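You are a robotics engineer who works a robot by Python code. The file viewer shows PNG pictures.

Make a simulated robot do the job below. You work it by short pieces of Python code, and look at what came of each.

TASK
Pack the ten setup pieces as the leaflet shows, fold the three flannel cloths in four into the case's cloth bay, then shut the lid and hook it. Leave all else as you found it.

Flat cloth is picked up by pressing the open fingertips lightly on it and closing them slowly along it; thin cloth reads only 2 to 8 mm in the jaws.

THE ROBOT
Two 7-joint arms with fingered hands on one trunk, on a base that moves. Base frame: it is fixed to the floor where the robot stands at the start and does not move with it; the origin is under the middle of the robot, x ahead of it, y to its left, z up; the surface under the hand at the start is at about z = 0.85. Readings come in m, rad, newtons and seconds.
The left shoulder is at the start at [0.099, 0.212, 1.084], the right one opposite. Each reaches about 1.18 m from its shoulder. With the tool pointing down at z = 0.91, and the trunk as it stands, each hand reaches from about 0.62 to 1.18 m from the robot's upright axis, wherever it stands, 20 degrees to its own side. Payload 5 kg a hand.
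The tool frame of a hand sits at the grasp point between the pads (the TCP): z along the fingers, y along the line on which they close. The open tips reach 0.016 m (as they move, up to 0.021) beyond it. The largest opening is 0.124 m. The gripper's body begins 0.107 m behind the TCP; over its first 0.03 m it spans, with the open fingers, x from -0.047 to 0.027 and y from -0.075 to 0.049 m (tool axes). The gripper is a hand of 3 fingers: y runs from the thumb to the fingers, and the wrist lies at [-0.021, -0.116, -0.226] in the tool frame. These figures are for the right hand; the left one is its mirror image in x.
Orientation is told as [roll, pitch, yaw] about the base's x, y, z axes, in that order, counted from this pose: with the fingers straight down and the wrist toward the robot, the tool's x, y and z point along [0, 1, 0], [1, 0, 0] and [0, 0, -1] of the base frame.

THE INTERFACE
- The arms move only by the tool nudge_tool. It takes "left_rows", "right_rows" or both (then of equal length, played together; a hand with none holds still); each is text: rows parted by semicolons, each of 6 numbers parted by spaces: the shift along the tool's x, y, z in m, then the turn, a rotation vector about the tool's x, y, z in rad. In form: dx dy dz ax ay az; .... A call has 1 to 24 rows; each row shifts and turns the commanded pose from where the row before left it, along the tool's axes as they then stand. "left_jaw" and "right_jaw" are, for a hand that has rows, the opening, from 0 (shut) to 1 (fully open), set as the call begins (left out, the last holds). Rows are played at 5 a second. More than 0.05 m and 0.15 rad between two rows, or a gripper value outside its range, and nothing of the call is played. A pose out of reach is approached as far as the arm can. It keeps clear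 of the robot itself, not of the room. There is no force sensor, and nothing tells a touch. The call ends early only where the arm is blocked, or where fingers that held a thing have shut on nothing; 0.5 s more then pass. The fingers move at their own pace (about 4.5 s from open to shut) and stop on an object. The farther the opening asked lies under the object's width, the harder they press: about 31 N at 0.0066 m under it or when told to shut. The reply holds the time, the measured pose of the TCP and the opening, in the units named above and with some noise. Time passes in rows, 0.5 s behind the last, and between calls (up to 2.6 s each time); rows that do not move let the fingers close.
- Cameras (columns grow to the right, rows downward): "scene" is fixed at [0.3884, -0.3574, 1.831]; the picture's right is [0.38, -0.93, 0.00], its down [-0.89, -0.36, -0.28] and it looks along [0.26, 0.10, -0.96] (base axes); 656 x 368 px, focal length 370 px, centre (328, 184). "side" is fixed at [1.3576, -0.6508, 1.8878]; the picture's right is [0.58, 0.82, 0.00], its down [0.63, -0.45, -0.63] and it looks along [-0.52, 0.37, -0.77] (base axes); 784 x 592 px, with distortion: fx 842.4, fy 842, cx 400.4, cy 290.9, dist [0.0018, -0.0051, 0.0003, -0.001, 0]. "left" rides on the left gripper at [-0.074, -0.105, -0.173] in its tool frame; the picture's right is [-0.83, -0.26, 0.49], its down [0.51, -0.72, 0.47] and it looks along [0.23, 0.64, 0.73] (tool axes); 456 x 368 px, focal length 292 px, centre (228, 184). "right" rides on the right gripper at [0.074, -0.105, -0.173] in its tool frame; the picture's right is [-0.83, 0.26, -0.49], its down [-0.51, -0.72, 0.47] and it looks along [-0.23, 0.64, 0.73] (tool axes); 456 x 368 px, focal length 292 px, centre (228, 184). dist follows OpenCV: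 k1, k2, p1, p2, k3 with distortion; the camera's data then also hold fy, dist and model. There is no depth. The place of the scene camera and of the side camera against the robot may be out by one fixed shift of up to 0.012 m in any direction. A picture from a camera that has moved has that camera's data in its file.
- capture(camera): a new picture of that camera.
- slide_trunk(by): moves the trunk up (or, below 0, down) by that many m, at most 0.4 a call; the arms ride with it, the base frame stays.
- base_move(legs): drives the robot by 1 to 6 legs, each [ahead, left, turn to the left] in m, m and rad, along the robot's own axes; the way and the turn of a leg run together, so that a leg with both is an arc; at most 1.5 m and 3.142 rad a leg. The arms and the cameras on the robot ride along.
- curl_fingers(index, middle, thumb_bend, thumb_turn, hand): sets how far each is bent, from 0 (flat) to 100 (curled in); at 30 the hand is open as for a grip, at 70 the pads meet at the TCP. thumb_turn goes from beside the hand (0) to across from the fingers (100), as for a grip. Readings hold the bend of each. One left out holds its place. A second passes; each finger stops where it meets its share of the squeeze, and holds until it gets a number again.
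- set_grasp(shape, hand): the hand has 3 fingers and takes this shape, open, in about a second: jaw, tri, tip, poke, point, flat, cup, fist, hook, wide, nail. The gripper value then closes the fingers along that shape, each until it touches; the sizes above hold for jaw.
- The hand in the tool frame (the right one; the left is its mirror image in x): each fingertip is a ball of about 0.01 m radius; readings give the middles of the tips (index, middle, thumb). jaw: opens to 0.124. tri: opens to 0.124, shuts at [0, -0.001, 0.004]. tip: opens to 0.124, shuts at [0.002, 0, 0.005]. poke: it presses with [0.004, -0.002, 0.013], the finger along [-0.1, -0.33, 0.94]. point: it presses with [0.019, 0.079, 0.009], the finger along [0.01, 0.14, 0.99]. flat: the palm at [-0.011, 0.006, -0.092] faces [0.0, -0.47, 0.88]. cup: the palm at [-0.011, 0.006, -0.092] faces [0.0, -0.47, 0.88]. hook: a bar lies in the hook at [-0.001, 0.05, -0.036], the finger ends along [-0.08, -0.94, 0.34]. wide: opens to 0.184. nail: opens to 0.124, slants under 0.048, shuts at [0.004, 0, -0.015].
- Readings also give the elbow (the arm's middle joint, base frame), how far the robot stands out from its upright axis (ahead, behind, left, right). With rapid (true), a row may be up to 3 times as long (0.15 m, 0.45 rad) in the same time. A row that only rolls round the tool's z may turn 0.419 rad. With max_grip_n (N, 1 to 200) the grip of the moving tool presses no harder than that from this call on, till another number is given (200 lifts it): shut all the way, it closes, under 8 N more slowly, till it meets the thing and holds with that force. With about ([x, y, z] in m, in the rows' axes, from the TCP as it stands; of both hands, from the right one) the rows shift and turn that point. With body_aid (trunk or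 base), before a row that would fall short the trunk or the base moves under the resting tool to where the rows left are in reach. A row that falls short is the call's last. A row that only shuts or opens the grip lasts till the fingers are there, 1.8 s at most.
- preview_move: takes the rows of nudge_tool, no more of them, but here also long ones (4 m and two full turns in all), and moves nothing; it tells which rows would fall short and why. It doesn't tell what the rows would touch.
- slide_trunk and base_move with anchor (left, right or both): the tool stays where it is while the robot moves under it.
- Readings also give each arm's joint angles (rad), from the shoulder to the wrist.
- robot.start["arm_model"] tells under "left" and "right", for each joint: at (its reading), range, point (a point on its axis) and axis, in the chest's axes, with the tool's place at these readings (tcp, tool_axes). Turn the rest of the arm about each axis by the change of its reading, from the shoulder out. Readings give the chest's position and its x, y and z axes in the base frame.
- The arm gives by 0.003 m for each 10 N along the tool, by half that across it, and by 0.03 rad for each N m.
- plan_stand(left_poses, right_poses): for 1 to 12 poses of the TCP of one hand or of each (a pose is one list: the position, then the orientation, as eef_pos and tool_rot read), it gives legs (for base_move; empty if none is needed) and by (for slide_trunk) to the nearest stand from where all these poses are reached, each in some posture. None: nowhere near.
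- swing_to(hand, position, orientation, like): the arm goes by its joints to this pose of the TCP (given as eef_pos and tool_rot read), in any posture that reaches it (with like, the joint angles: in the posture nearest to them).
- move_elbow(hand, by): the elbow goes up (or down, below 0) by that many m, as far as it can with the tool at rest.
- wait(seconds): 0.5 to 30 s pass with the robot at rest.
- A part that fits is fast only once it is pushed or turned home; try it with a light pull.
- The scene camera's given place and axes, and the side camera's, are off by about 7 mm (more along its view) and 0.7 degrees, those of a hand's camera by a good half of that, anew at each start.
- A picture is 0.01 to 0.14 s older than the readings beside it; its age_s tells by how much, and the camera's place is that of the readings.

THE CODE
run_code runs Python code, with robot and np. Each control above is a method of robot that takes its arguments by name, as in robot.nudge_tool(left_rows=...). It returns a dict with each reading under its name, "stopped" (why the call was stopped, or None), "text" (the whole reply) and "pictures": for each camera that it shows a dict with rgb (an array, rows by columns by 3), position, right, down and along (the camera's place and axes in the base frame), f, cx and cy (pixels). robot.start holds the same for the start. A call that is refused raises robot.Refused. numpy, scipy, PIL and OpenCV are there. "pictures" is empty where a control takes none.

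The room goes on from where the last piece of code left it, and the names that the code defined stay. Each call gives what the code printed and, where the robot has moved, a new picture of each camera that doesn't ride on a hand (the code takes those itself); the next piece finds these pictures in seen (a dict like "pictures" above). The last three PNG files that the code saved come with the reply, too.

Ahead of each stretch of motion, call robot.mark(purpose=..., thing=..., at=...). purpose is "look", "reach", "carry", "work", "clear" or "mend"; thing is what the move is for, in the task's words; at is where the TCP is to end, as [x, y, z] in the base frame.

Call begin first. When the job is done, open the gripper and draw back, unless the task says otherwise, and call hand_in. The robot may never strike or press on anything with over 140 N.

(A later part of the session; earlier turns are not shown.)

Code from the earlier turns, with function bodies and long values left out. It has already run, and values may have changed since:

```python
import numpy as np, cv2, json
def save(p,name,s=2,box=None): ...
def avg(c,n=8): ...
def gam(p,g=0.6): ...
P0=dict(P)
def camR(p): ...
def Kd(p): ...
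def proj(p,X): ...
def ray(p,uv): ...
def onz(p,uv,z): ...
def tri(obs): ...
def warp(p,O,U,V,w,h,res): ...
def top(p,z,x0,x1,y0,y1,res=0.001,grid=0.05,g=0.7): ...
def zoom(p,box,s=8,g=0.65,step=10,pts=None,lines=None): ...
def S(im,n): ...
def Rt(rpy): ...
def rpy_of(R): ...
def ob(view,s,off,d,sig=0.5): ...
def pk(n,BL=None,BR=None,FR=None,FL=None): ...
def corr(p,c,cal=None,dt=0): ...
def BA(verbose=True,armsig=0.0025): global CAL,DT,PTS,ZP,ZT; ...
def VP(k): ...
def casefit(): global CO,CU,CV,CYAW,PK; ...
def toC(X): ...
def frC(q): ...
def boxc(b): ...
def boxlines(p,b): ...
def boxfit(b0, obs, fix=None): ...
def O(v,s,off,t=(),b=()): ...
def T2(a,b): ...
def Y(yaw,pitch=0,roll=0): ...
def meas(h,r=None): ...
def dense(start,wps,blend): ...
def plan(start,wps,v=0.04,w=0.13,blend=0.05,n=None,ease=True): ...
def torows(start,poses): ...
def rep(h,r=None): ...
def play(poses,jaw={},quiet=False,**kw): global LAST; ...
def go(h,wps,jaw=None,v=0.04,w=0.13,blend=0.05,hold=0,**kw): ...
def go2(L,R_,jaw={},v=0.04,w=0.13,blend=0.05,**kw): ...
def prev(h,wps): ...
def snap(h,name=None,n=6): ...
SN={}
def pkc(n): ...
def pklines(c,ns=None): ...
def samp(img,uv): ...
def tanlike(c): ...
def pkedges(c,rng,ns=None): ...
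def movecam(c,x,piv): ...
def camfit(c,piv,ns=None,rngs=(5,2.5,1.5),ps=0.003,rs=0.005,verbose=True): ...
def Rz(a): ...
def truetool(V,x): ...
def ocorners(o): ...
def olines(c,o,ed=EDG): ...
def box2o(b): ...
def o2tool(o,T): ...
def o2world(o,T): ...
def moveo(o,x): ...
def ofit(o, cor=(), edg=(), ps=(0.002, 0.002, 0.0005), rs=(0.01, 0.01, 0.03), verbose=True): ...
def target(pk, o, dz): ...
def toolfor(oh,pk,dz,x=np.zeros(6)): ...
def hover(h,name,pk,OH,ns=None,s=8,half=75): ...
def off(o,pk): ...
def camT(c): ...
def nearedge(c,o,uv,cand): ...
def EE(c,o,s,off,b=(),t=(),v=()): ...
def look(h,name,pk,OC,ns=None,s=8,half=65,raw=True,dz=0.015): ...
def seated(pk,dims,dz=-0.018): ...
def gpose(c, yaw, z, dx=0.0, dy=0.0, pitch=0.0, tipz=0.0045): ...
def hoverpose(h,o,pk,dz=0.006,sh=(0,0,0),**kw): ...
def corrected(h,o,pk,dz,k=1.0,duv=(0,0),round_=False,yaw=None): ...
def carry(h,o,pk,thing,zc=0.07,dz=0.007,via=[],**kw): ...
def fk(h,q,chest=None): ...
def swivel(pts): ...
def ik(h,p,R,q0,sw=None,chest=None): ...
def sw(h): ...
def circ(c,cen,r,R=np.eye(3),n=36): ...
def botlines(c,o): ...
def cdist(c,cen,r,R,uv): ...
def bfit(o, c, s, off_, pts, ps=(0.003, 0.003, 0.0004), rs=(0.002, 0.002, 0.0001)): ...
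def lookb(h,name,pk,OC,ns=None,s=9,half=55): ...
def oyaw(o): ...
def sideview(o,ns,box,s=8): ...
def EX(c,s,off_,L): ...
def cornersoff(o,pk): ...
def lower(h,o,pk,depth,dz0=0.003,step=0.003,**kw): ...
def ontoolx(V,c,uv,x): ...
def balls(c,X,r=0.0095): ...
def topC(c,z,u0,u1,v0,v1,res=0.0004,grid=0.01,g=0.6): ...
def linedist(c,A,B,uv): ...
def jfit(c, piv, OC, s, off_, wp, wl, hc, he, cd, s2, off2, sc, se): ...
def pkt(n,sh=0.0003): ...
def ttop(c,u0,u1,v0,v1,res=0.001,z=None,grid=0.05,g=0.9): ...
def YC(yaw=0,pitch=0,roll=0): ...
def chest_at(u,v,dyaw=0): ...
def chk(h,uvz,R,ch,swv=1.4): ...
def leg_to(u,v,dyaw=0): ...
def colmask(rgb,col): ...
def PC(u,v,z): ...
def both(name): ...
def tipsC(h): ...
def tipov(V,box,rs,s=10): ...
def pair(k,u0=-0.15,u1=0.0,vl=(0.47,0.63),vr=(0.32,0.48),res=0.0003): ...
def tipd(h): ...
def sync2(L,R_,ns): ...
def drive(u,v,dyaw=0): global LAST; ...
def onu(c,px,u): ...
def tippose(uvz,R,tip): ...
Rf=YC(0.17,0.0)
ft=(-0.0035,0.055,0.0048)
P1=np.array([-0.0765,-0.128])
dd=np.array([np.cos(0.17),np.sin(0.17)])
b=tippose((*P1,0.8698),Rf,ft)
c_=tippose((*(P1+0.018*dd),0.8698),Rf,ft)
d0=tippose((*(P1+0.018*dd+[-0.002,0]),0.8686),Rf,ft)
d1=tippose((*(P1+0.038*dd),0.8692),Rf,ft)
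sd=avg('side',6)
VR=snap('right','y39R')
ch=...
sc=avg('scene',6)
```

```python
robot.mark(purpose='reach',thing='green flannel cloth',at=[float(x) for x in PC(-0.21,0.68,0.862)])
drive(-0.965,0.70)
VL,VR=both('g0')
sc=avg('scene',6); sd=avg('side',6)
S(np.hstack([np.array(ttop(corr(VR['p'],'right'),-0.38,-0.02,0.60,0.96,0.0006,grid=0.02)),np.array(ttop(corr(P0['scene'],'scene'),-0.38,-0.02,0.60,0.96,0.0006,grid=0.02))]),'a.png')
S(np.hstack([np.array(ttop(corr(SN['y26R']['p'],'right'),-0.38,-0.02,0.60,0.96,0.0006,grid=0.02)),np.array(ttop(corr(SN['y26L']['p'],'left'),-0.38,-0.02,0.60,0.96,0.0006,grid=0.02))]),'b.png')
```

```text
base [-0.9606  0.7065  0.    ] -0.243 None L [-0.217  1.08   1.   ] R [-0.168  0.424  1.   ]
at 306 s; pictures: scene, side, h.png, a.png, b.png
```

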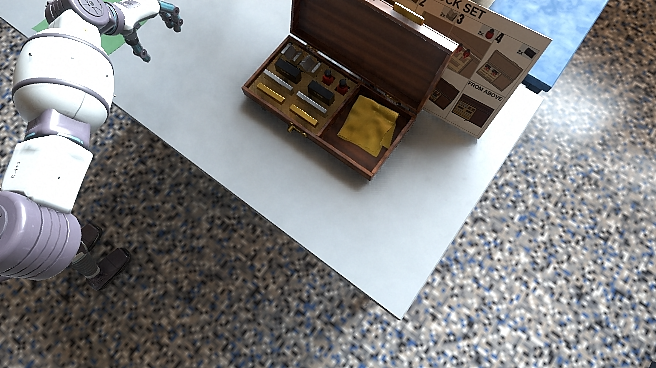

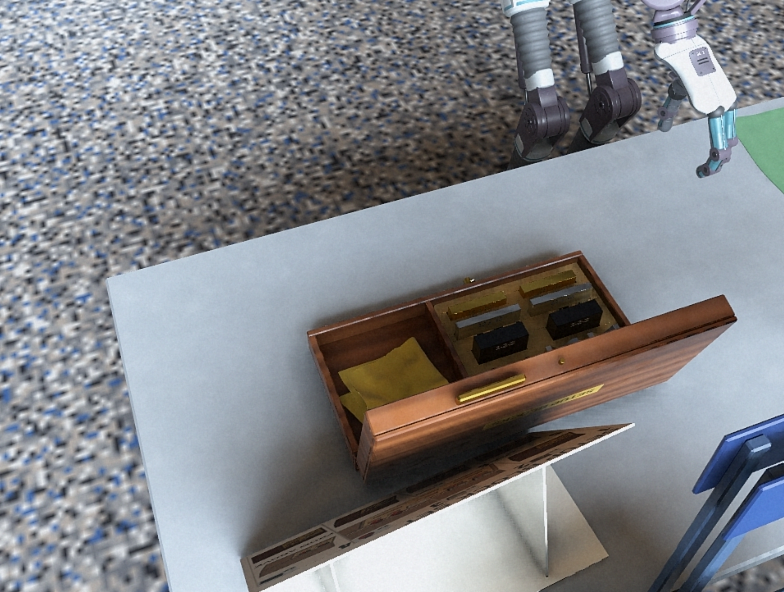

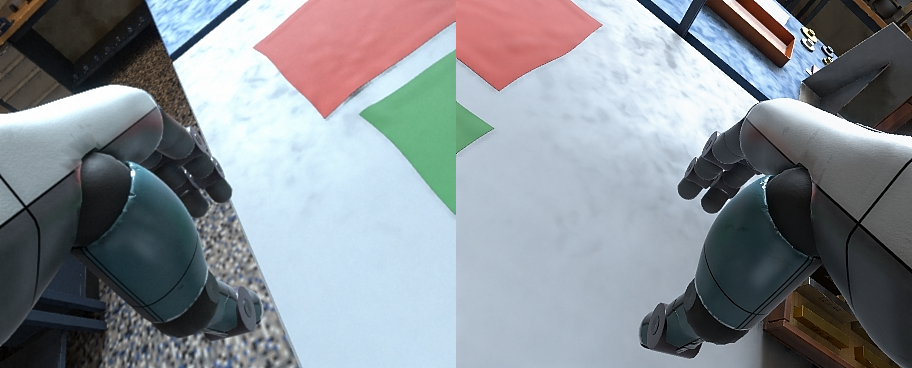

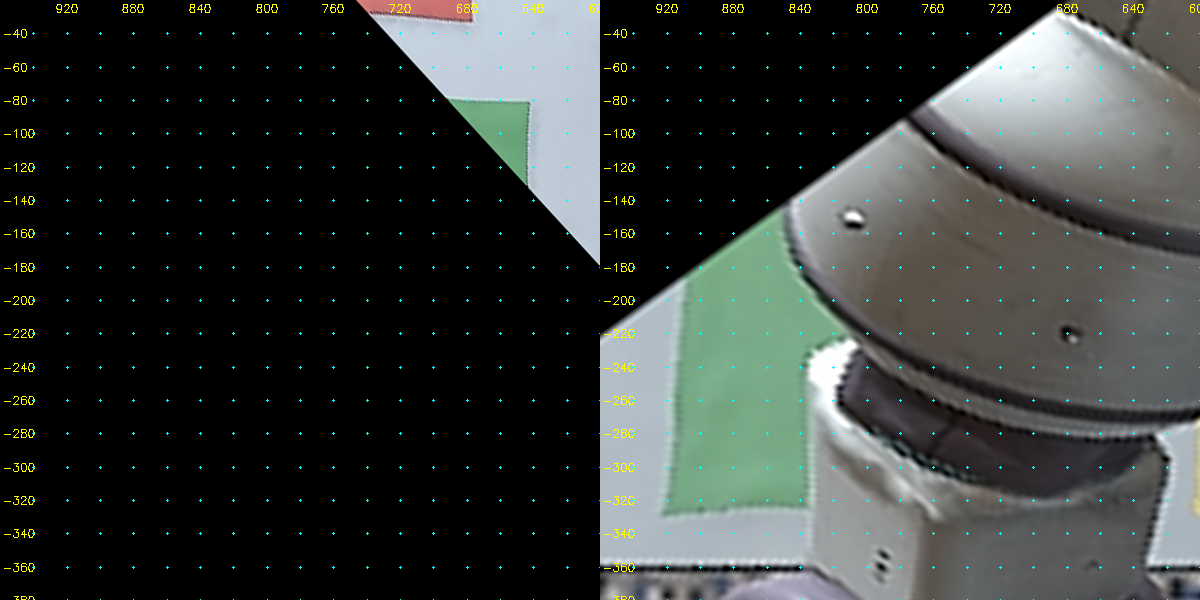

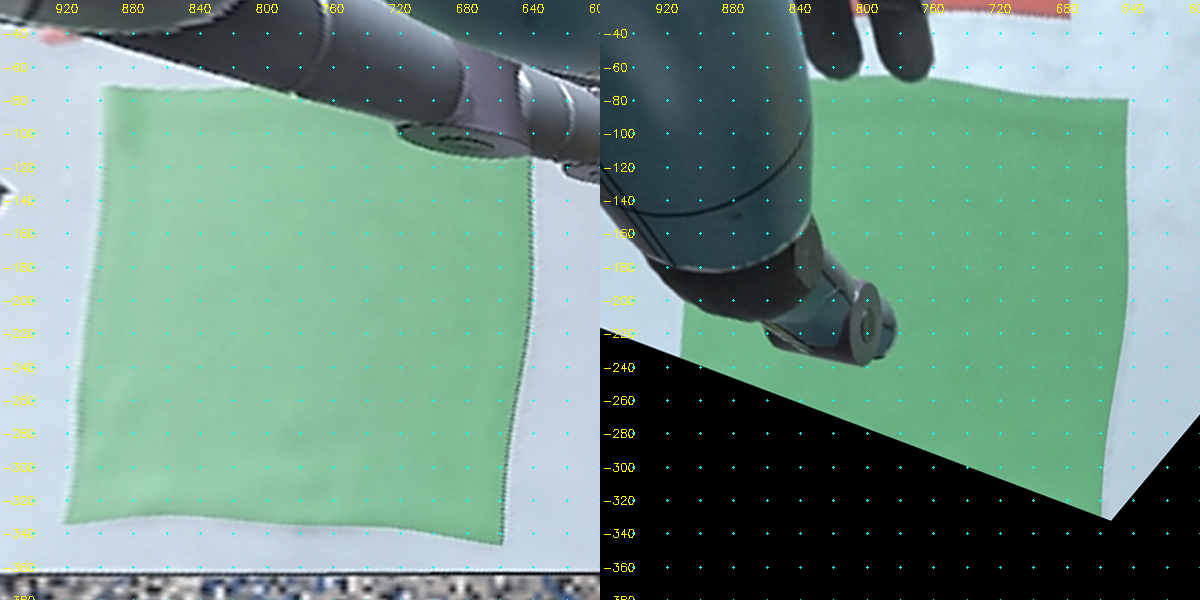

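```python
GL=np.array([-0.200,0.883]); GR=np.array([-0.2135,0.671]); YL,YR=-0.125,-0.005; PL,PR=0.010,0.004
L=[(PC(GL[0],GL[1]+0.02,0.93),YC(YL,PL)),(PC(*GL,0.870),YC(YL,PL))]
R_=[(PC(GR[0],GR[1]-0.02,0.93),YC(YR,PR)),(PC(*GR,0.869),YC(YR,PR))]
print(prev('left',L)[:60],prev('right',R_)[:60])
go2(L,R_,jaw={'left':0.062,'right':0.062},v=0.03)
VL,VR=both('g1')
for h in('left','right'): print(h,tipsC(h).round(4).tolist(),sw(h))
S(pair('g1',-0.32,-0.04,(0.72,0.94),(0.62,0.84),0.0004),'b.png')
```

```text
every row is in reach
left fingertips at the last pose, as n every row is in reach
right fingertips at the last pose, as 
left pos [0.8685 0.7592 0.8703] rpy [0.0, 0.007, -0.372] err mm [-1.2 -0.4  0.3] rot err [-0.001 -0.003  0.002] gap 0.0612 tips [[-0.0084, 0.0402, 0.0045], [0.0156, 0.0417, 0.0037], [-0.0001, -0.0427, 0.0031]] q [1.634, 0.874, -1.197, 1.937, 0.803, -1.269, 0.916] elb [0.594, 1.225, 1.0591]
right pos [0.8034 0.5573 0.8682] rpy [0.001, 0.004, -0.253] err mm [-0.9 -0.2 -0.8] rot err [ 0.001 -0.     0.001] gap 0.0618 tips [[0.0089, 0.0414, 0.0053], [-0.0159, 0.0408, 0.0055], [0.0002, -0.0415, 0.0037]] q [2.224, 0.602, -1.95, 1.93, 0.878, -1.162, 1.571] elb [0.452, 0.2169, 1.2349]
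left [[-0.1622, 0.8691, 0.8655], [-0.1578, 0.8927, 0.8663], [-0.2434, 0.8875, 0.8675]] 1.33306203727517
right [[-0.1729, 0.6794, 0.8627], [-0.1736, 0.6546, 0.8625], [-0.2558, 0.671, 0.8647]] -1.8439515100492883
at 309 s; pictures: scene, side, h.png, b.png
```

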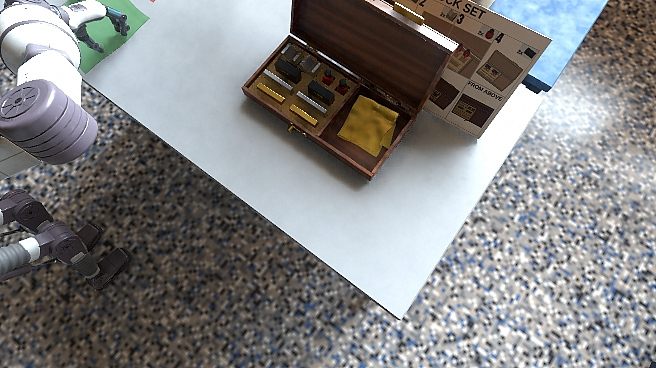

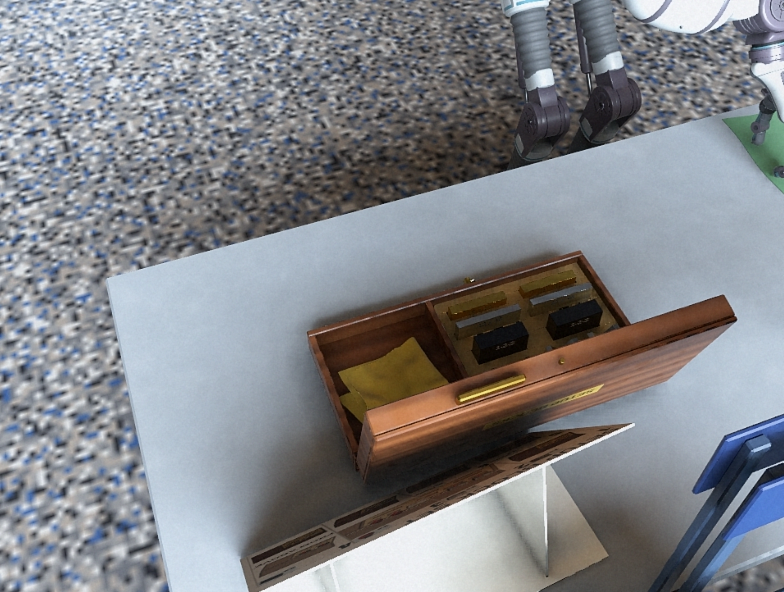

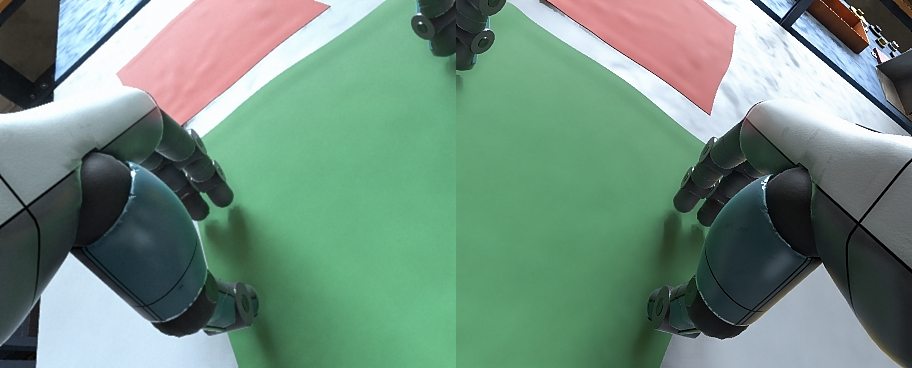

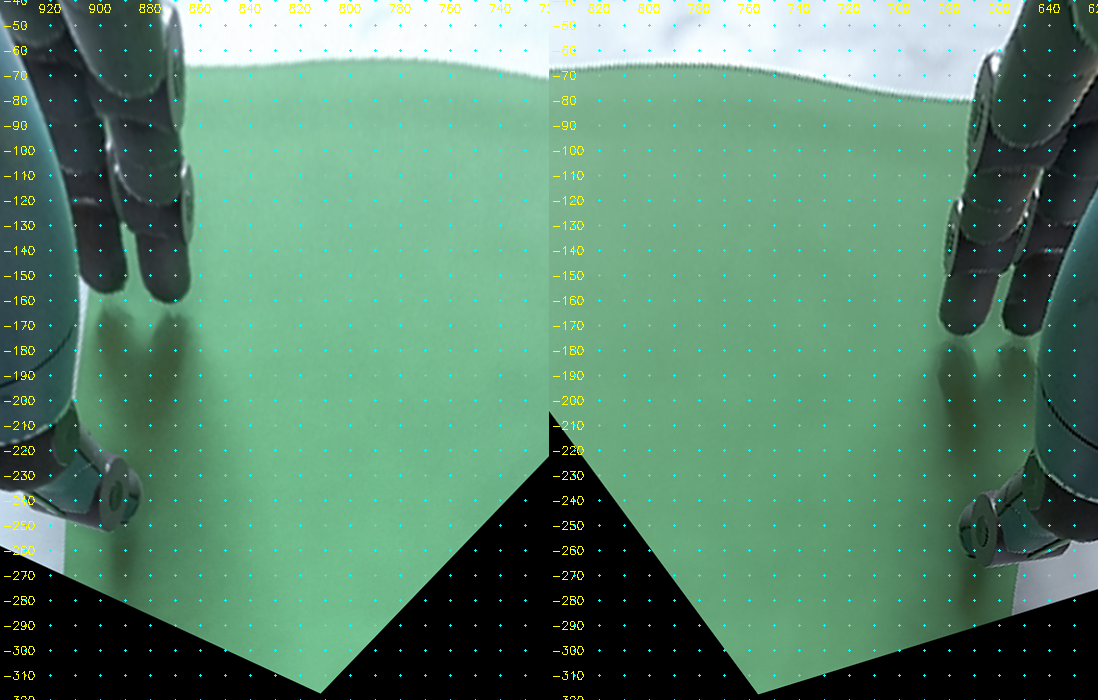

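```python
GL=GL+[0.001,0]; GR=GR+[0.001,0]
pl=(PC(*GL,0.8622),YC(YL,PL)); pr=(PC(*GR,0.8608),YC(YR,PR))
go2([pl],[pr],v=0.005)
for h in('left','right'): print(h,tipsC(h).round(4).tolist())
VL,VR=both('g2')
S(np.hstack([np.array(zoom(VL['p'],(180,170,290,350),s=5,step=50,g=0.9)),np.array(zoom(VR['p'],(166,170,276,350),s=5,step=50,g=0.9))]),'z.png')
```

```text
left pos [0.8699 0.7587 0.8645] rpy [0.0, 0.0, -0.372] err mm [-0.7 -0.7  2.3] rot err [-0.004 -0.009  0.002] gap 0.0612 tips [[-0.0084, 0.0402, 0.0045], [0.0156, 0.0417, 0.0037], [-0.0001, -0.0427, 0.0031]] q [1.623, 0.873, -1.199, 1.932, 0.787, -1.257, 0.918] elb [0.5931, 1.225, 1.055]
right pos [0.8045 0.5568 0.8633] rpy [0.002, -0.002, -0.253] err mm [-0.7 -0.4  2.5] rot err [ 0.    -0.006  0.001] gap 0.0621 tips [[0.0089, 0.0414, 0.0053], [-0.0159, 0.0408, 0.0055], [0.0002, -0.0415, 0.0037]] q [2.213, 0.6, -1.95, 1.925, 0.862, -1.159, 1.574] elb [0.4529, 0.217, 1.2301]
left [[-0.1607, 0.8689, 0.86], [-0.1563, 0.8926, 0.8608], [-0.2419, 0.8873, 0.8614]]
right [[-0.1717, 0.6791, 0.8581], [-0.1724, 0.6544, 0.8578], [-0.2546, 0.6707, 0.8595]]
at 310 s; pictures: scene, side, h.png, z.png
```

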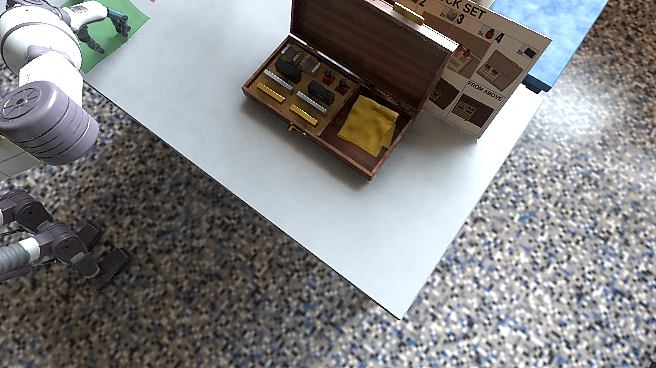

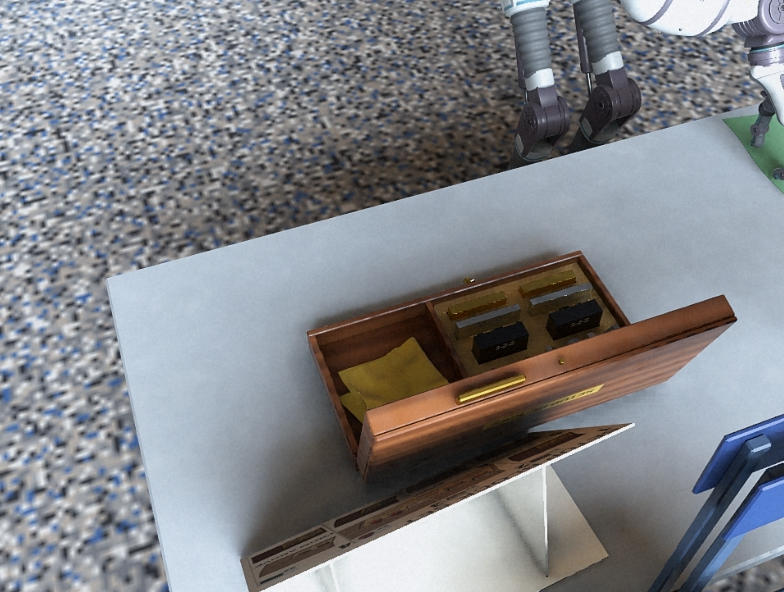

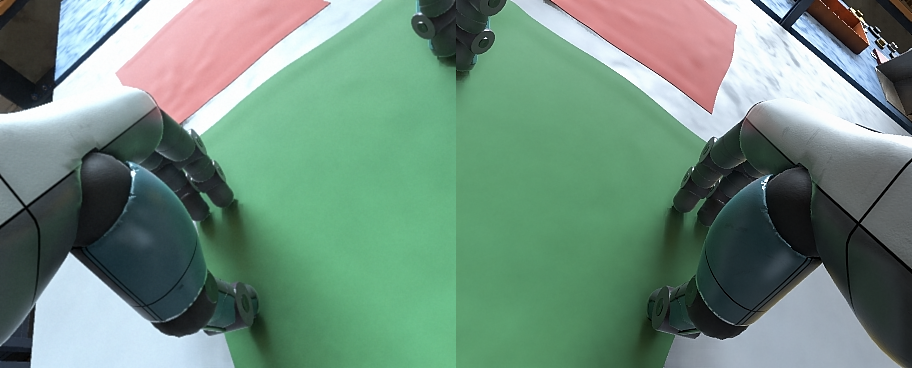

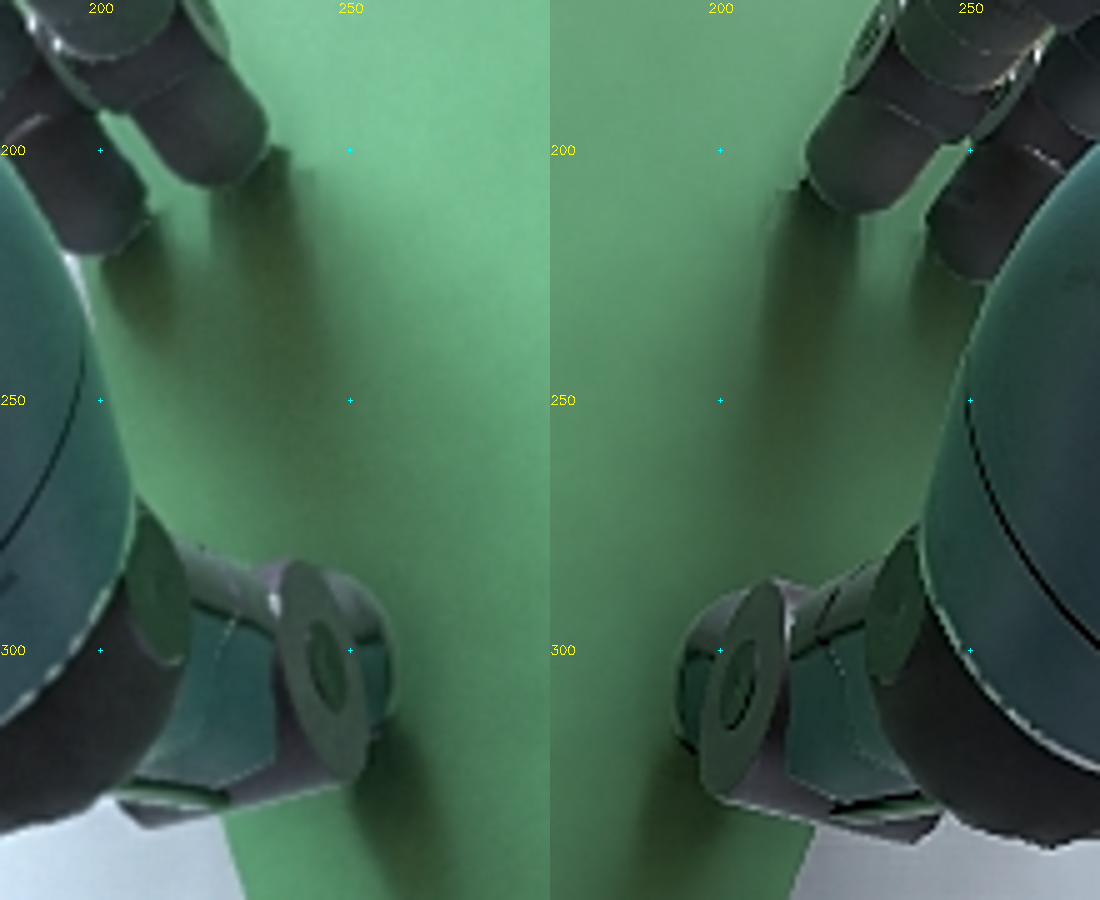

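```python
robot.mark(purpose='work',thing='green flannel cloth: first fold',at=[float(x) for x in PC(*GR,0.861)])
ramp=[0,0,0,0,0.1,0.25,0.45,0.7,0.9,1,1,1]
pls=[(PC(*GL,0.8622),YC(YL,0.005+0.012*r)) for r in ramp]; prs=[(PC(*GR,0.8608),YC(YR,0.000+0.008*r)) for r in ramp]
play({'left':pls,'right':prs},{'left':0,'right':0},max_grip_n=8)
print(tipd('left'),tipd('right'))
VL,VR=both('g3')
for h in('left','right'): print(h,tipsC(h).round(4).tolist())
S(pair('g3',-0.32,-0.04,(0.72,0.94),(0.62,0.84),0.0004),'b.png')
sc=avg('scene',6); sd=avg('side',6)
S(np.hstack([np.array(ttop(corr(sc,'scene'),-0.38,-0.02,0.60,0.96,0.0006,grid=0.02)),np.array(ttop(corr(sd,'side'),-0.38,-0.02,0.60,0.96,0.0006,grid=0.02))]),'a.png')
```

```text
left pos [0.8695 0.7588 0.8651] rpy [-0.002, 0.012, -0.374] err mm [-1.1 -0.6  2.9] rot err [-0.004 -0.004  0.   ] gap 0.0 tips [[-0.0085, 0.0068, 0.0048], [0.0156, 0.0072, 0.005], [-0.0003, -0.0135, 0.0033]] q [1.627, 0.869, -1.197, 1.923, 0.805, -1.262, 0.909] elb [0.5941, 1.223, 1.0561]
right pos [0.8038 0.5573 0.8637] rpy [0.0, 0.007, -0.251] err mm [-1.4  0.1  2.9] rot err [-0.    -0.001  0.003] gap 0.0 tips [[0.008, 0.0056, 0.0057], [-0.0155, 0.0043, 0.0046], [-0.0005, -0.0145, 0.0036]] q [2.215, 0.599, -1.948, 1.922, 0.876, -1.157, 1.566] elb [0.4531, 0.2179, 1.2309]
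[0.0219 0.0262] [0.0219 0.0241]
left [[-0.1943, 0.8729, 0.8602], [-0.1909, 0.8968, 0.86], [-0.2134, 0.8836, 0.862]]
right [[-0.2083, 0.6787, 0.858], [-0.2097, 0.6552, 0.8591], [-0.2284, 0.6702, 0.8602]]
at 313 s; pictures: scene, side, h.png, b.png, a.png
```

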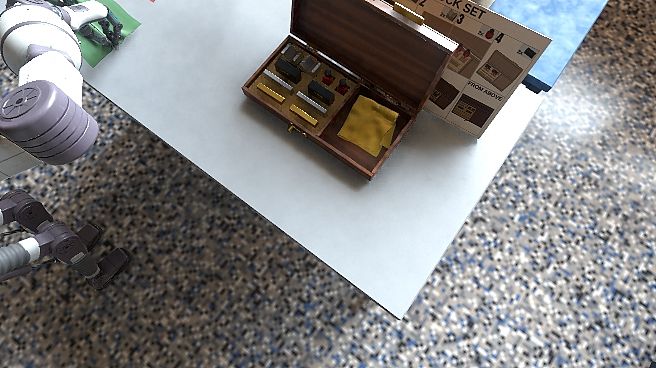

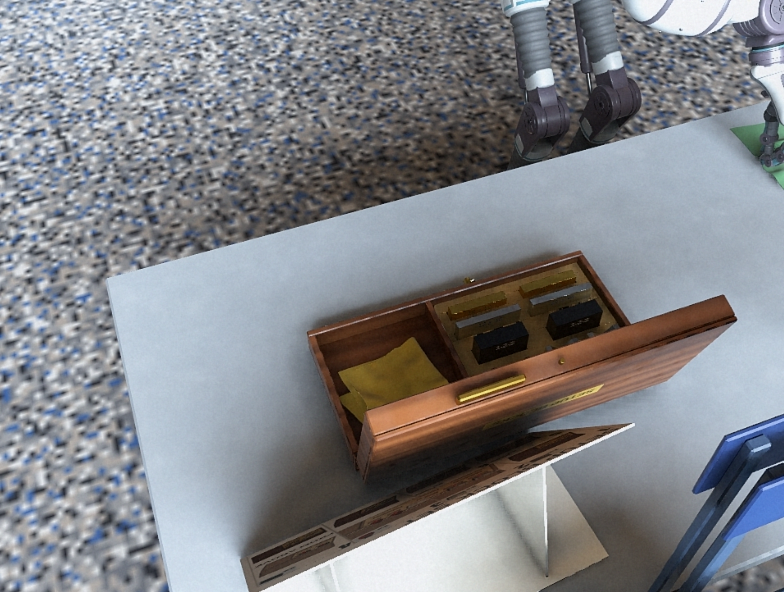

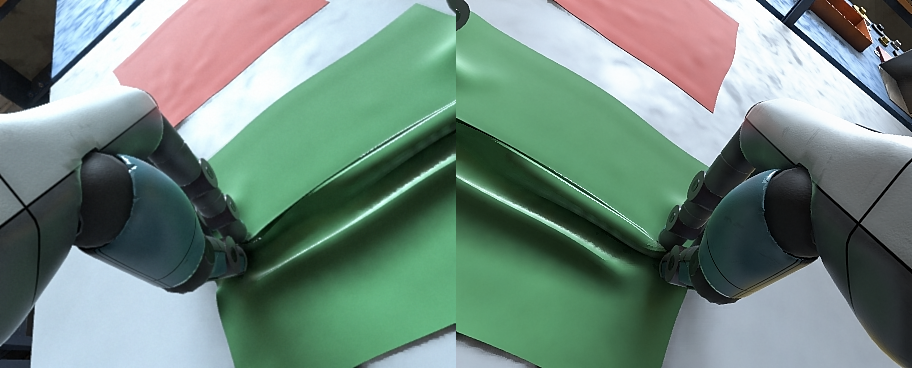

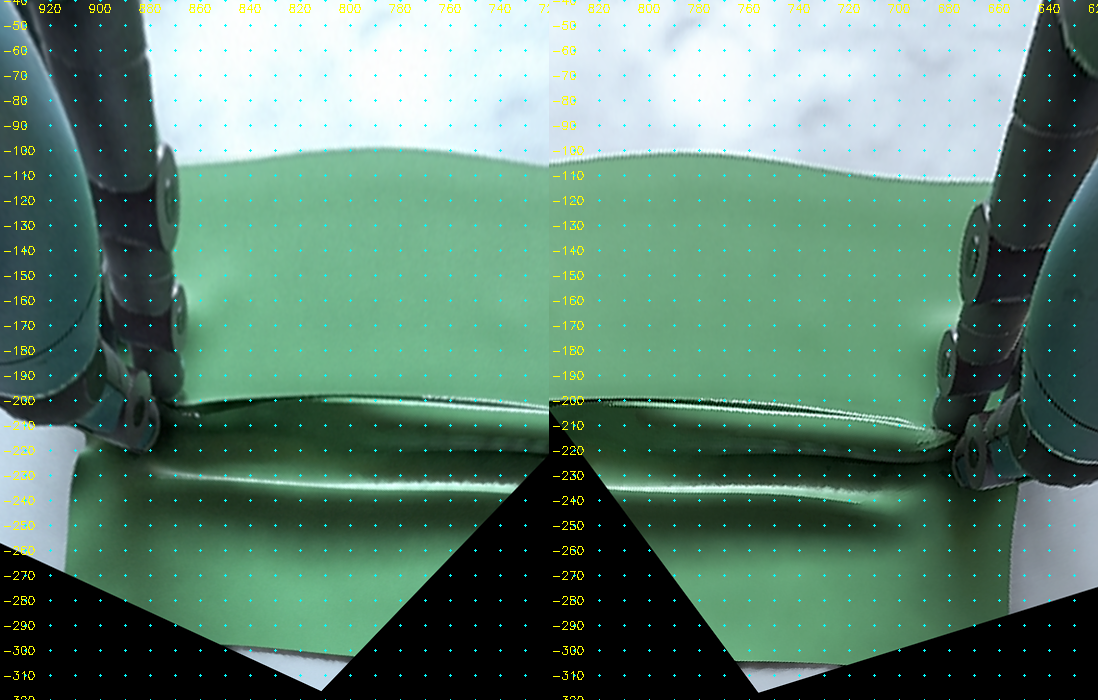

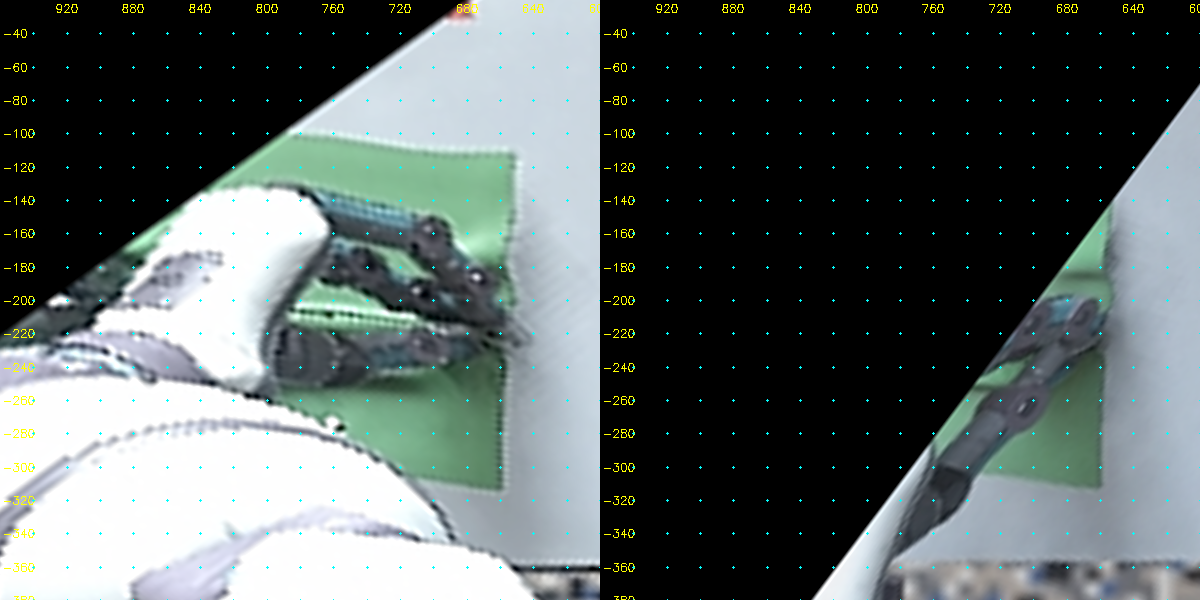

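```python
S(np.hstack([np.array(zoom(VL['p'],(190,190,310,300),s=5,step=50,g=0.5)),np.array(zoom(VR['p'],(146,190,266,300),s=5,step=50,g=0.5))]),'z.png')
S(np.hstack([np.array(zoom(SN['y11L']['p'],(190,190,310,300),s=5,step=50,g=0.5)),np.array(zoom(SN['y11R']['p'],(146,190,266,300),s=5,step=50,g=0.5))]),'a.png')
```

```text
at 313 s; pictures: z.png, a.png
```

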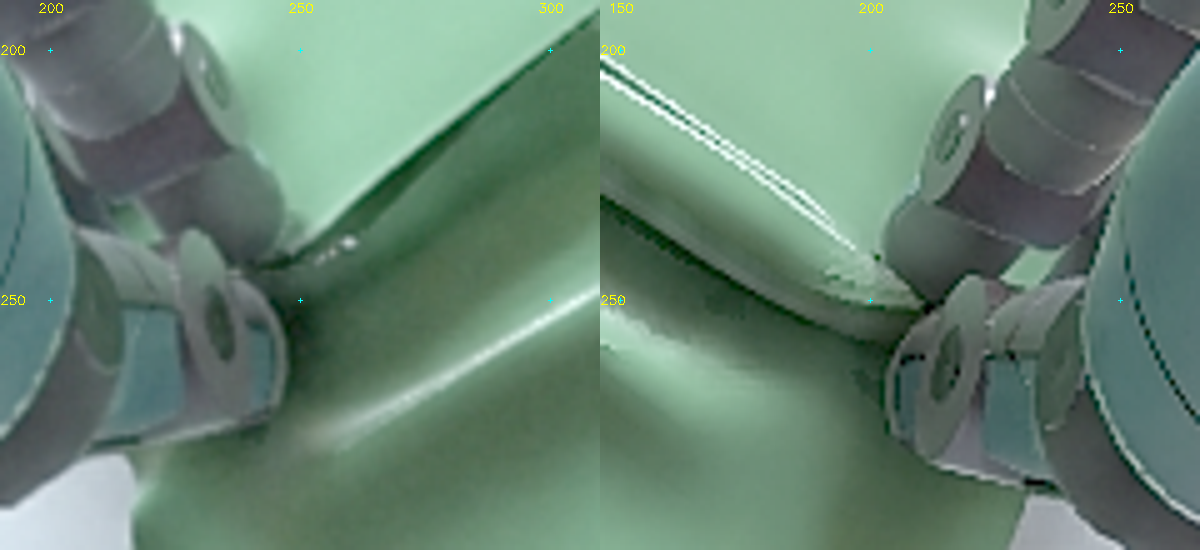

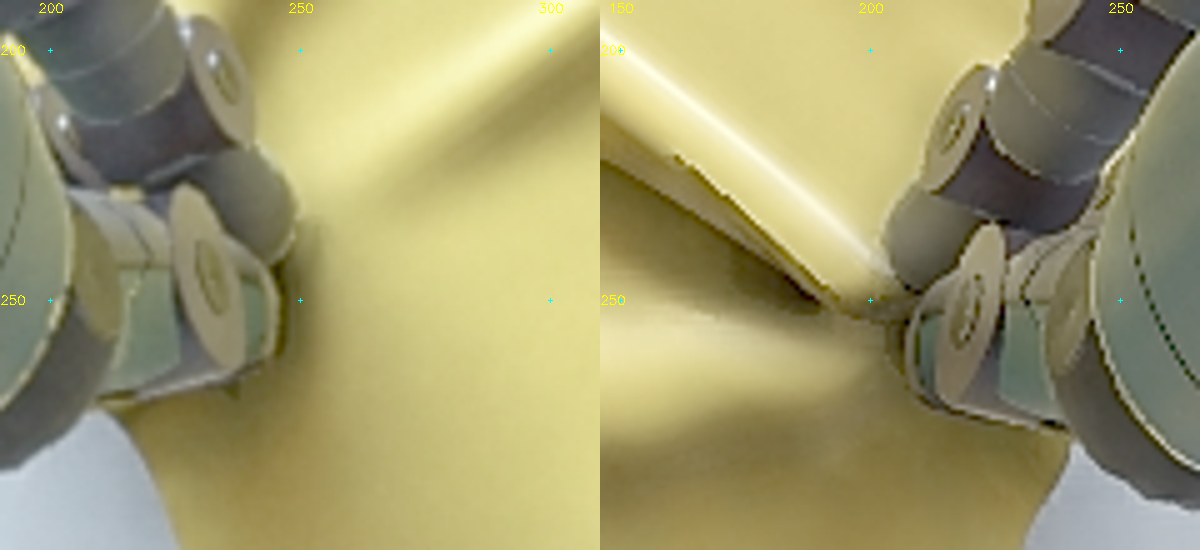

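```python
go2([(PC(*GL,0.884),YC(YL,0.01))],[(PC(*GR,0.883),YC(YR,0.005))],v=0.006)
print(tipd('left'),tipd('right'))
VL,VR=both('g4')
S(np.hstack([np.array(zoom(VL['p'],(190,170,340,320),s=4,step=50,g=0.5)),np.array(zoom(VR['p'],(116,170,266,320),s=4,step=50,g=0.5))]),'z.png')
```

```text
left pos [0.8694 0.7591 0.8839] rpy [0.0, 0.016, -0.373] err mm [-1.2 -0.3 -0.1] rot err [0.002 0.006 0.001] gap 0.0 tips [[-0.0083, 0.0064, 0.0061], [0.0156, 0.0049, 0.0047], [0.0004, -0.0116, 0.0049]] q [1.651, 0.871, -1.18, 1.937, 0.833, -1.295, 0.902] elb [0.597, 1.2229, 1.0619]
right pos [0.8051 0.5568 0.8832] rpy [-0.002, 0.007, -0.253] err mm [-0.1 -0.4  0.2] rot err [-0.001  0.002  0.001] gap 0.0 tips [[0.0077, 0.0049, 0.0056], [-0.0162, 0.0026, 0.0042], [0.0006, -0.0144, 0.0043]] q [2.25, 0.604, -1.941, 1.93, 0.913, -1.169, 1.552] elb [0.4499, 0.2171, 1.2431]
[0.02   0.0224] [0.0206 0.0239]
at 315 s; pictures: scene, side, h.png, z.png
```

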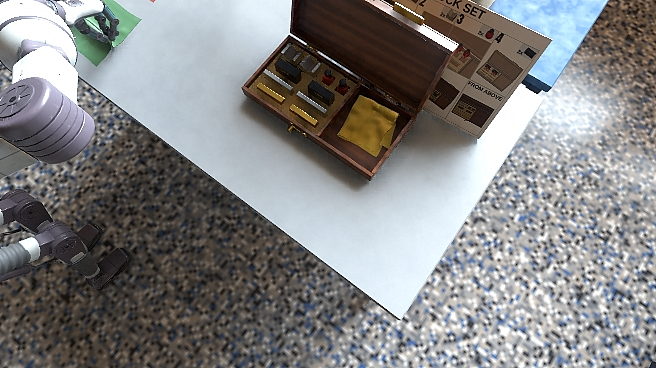

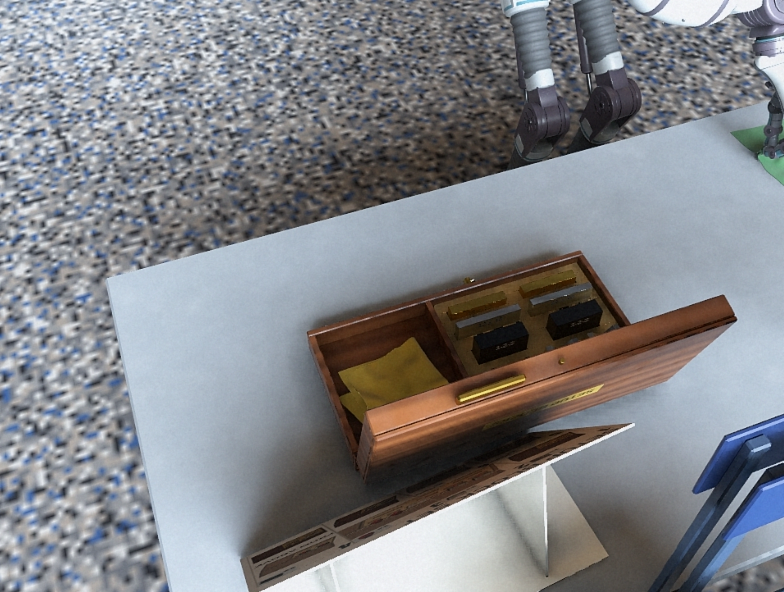

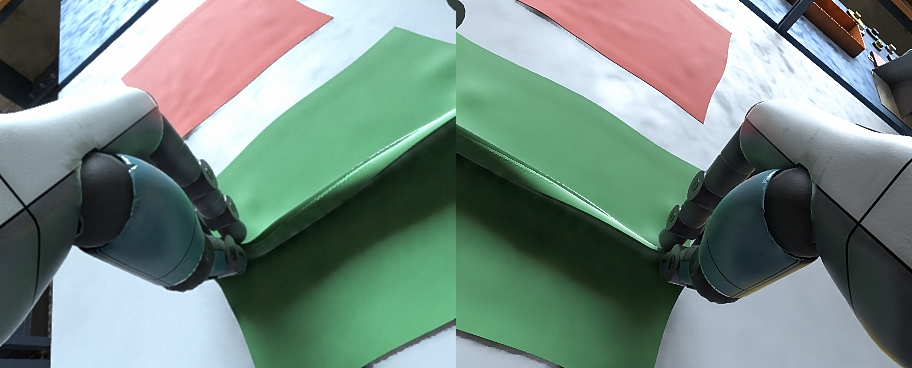

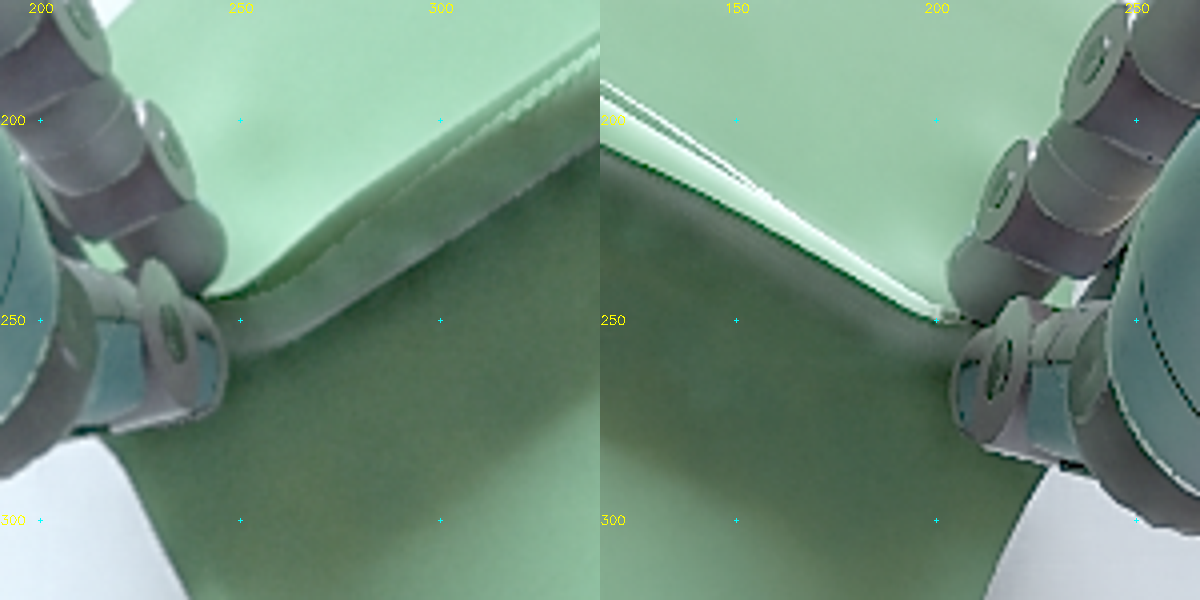

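```python
go2([(PC(-0.203,0.882,0.93),YC(-0.10,0.0))],[(PC(-0.21,0.672,0.93),YC(0.02,0.0))],v=0.012,quiet=True)
print(tipd('left'),tipd('right'))
if min(tipd('left')[0],tipd('right')[0])>0.0185:
    go2([(PC(-0.205,0.882,1.01),YC(-0.07,0.0))],[(PC(-0.205,0.672,1.01),YC(0.07,0.0))],v=0.016)
    print(tipd('left'),tipd('right'))
VL,VR=both('g5')
```

```text
[0.02   0.0224] [0.0192 0.0222]
left pos [0.8634 0.7594 1.0098] rpy [0.0, 0.0, -0.325] err mm [-1.2 -0.5 -0.2] rot err [-0.    -0.    -0.006] gap 0.0 tips [[-0.0083, 0.0064, 0.0061], [0.0156, 0.0049, 0.0047], [0.0004, -0.0116, 0.0049]] q [1.799, 0.862, -1.105, 1.979, 0.955, -1.478, 0.925] elb [0.6149, 1.217, 1.1119]
right pos [0.8123 0.5562 1.0095] rpy [0.0, 0.002, -0.18] err mm [-0.5 -0.2 -0.5] rot err [ 0.     0.002 -0.001] gap 0.0 tips [[0.0077, 0.0049, 0.0056], [-0.0162, 0.0026, 0.0042], [0.0, -0.0126, 0.0039]] q [2.407, 0.635, -1.861, 1.929, 1.129, -1.187, 1.356] elb [0.4279, 0.2101, 1.3082]
[0.02   0.0224] [0.0192 0.0222]
at 320 s; pictures: scene, side, h.png
```

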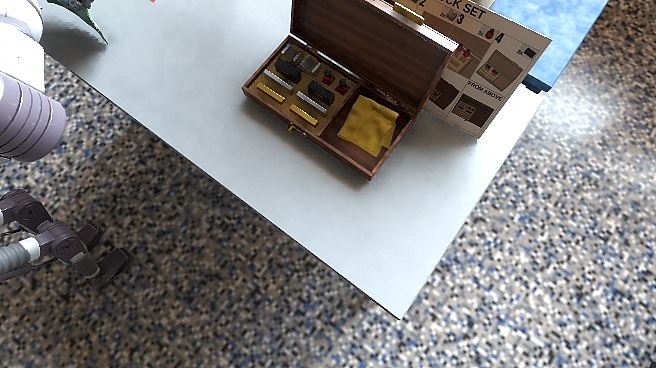

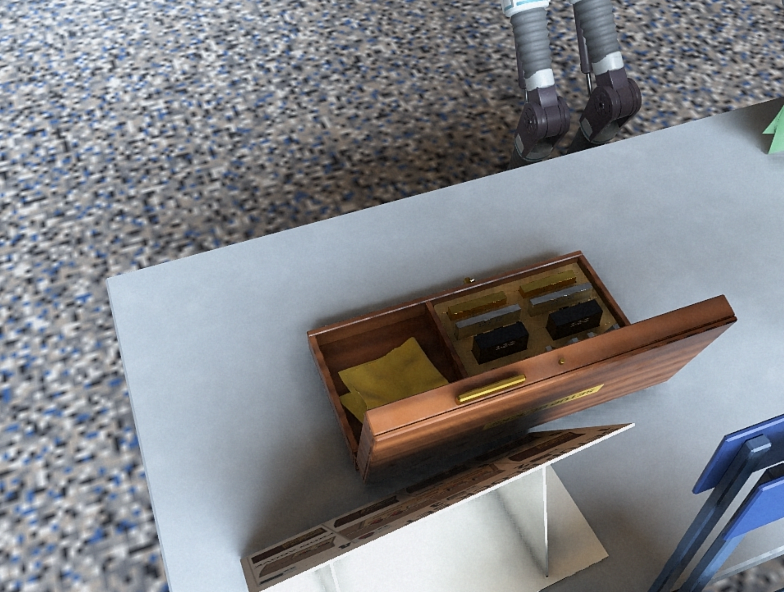

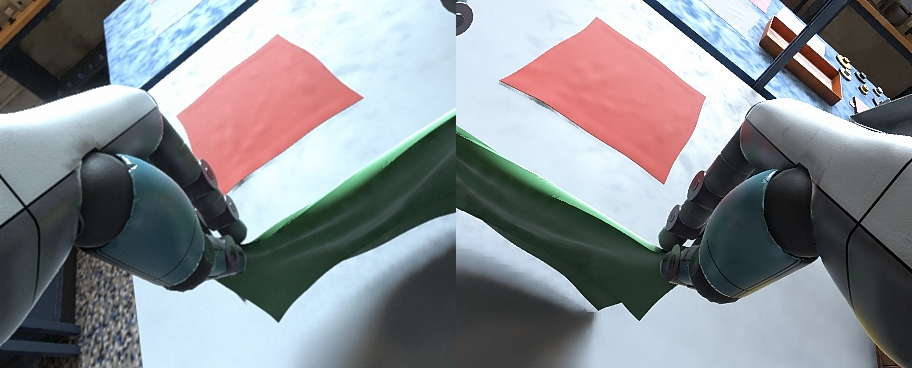

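```python
def pz(k): return np.hstack([np.array(zoom(SN[k+'L']['p'],(200,215,290,285),s=6,step=50,g=0.5)),np.array(zoom(SN[k+'R']['p'],(166,215,256,285),s=6,step=50,g=0.5))])
S(np.vstack([pz('g4'),pz('g5')]),'z.png')
sc=avg('scene',8); S(zoom(sc,(40,0,130,60),s=10,step=10,g=0.8),'a.png')
S(np.hstack([np.array(zoom(VL['p'],(190,90,456,340),s=2,step=50,g=0.45)),np.array(zoom(VR['p'],(0,90,266,340),s=2,step=50,g=0.45))]),'b.png')
```

```text
at 320 s; pictures: z.png, a.png, b.png
```

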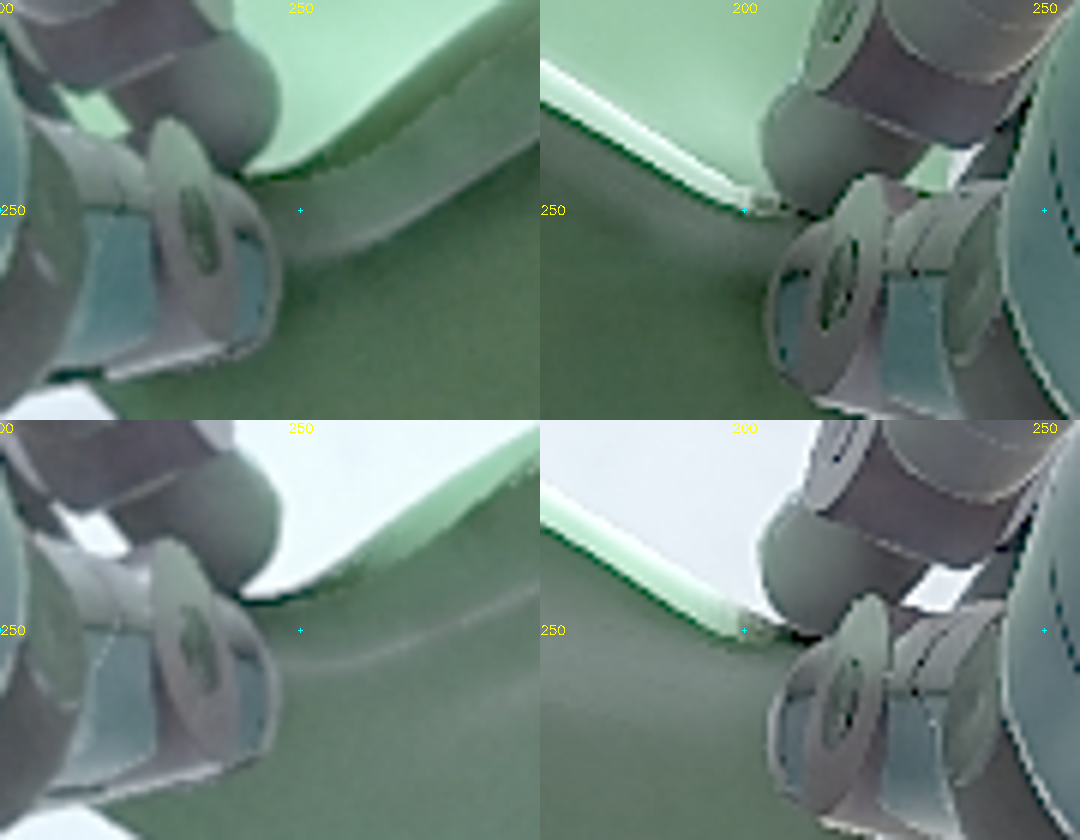

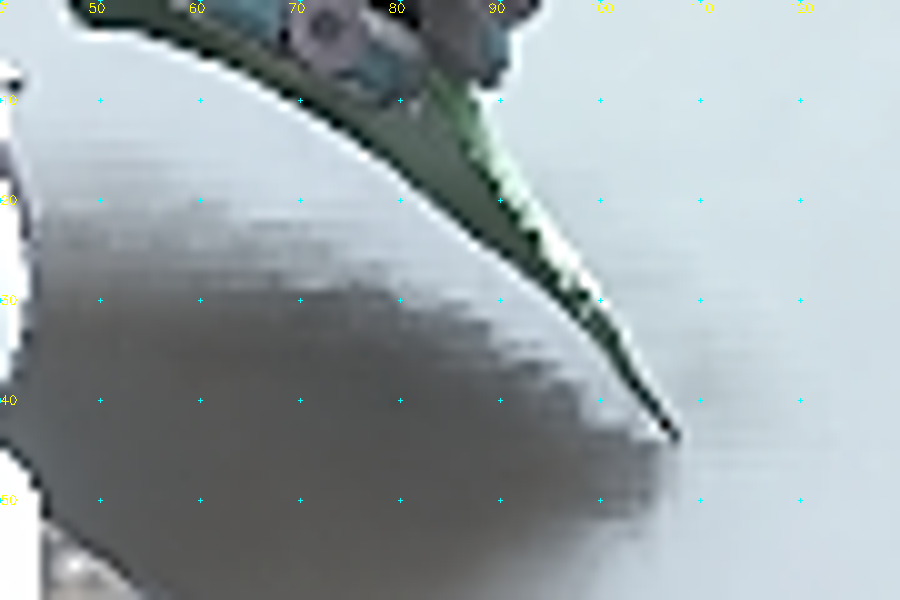

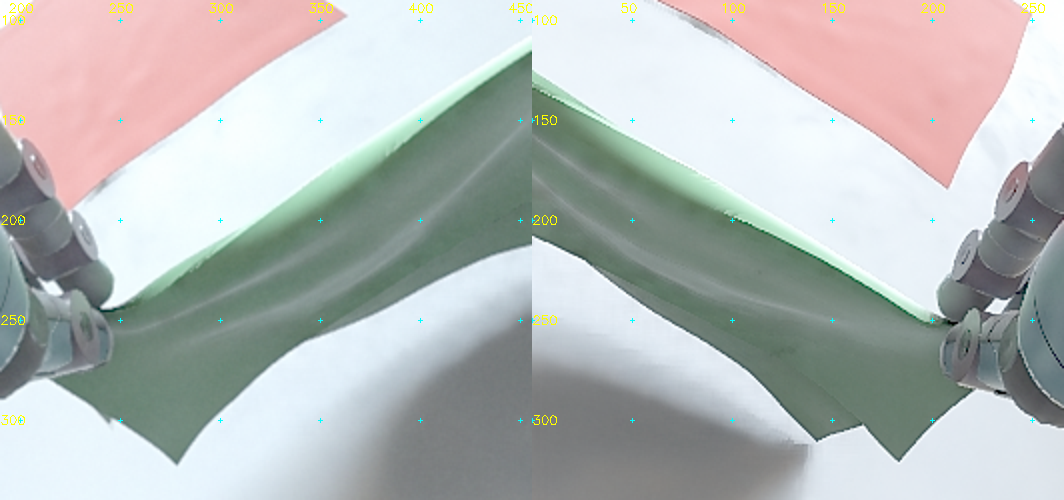

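```python
sd=avg('side',8); S(zoom(sd,(734,90,784,170),s=10,step=10,g=0.8),'a.png')
c1=corr(sc,'scene'); c2=corr(sd,'side'); cR=corr(VR['p'],'right'); cL=corr(VL['p'],'left')
X,r=tri([(c1,(108,44)),(cR,(142,310)),(c2,(768.5,153))]); print(toC(X).round(3),r)
X,r=tri([(cR,(183,320.5)),(c2,(762.5,133))]); print(toC(X).round(3),r)
for z in(0.87,0.89,0.91): print(z,toC(onz(cL,(278.5,321.5),z)).round(3),toC(onz(cL,(245.5,304),z)).round(3))
```

```text
[-0.228  0.68   0.854] [array([-0.2, -0.1]), array([-0.2, -1.9]), array([-1.3, -0.1])]
[-0.233  0.65   0.906] [array([-0.4, -1.7]), array([-0.9, -0.3])]
0.87 [-0.232  0.91   0.87 ] [-0.2    0.937  0.87 ]
0.89 [-0.237  0.904  0.89 ] [-0.207  0.929  0.89 ]
0.91 [-0.243  0.898  0.91 ] [-0.215  0.921  0.91 ]
at 320 s; pictures: a.png
```

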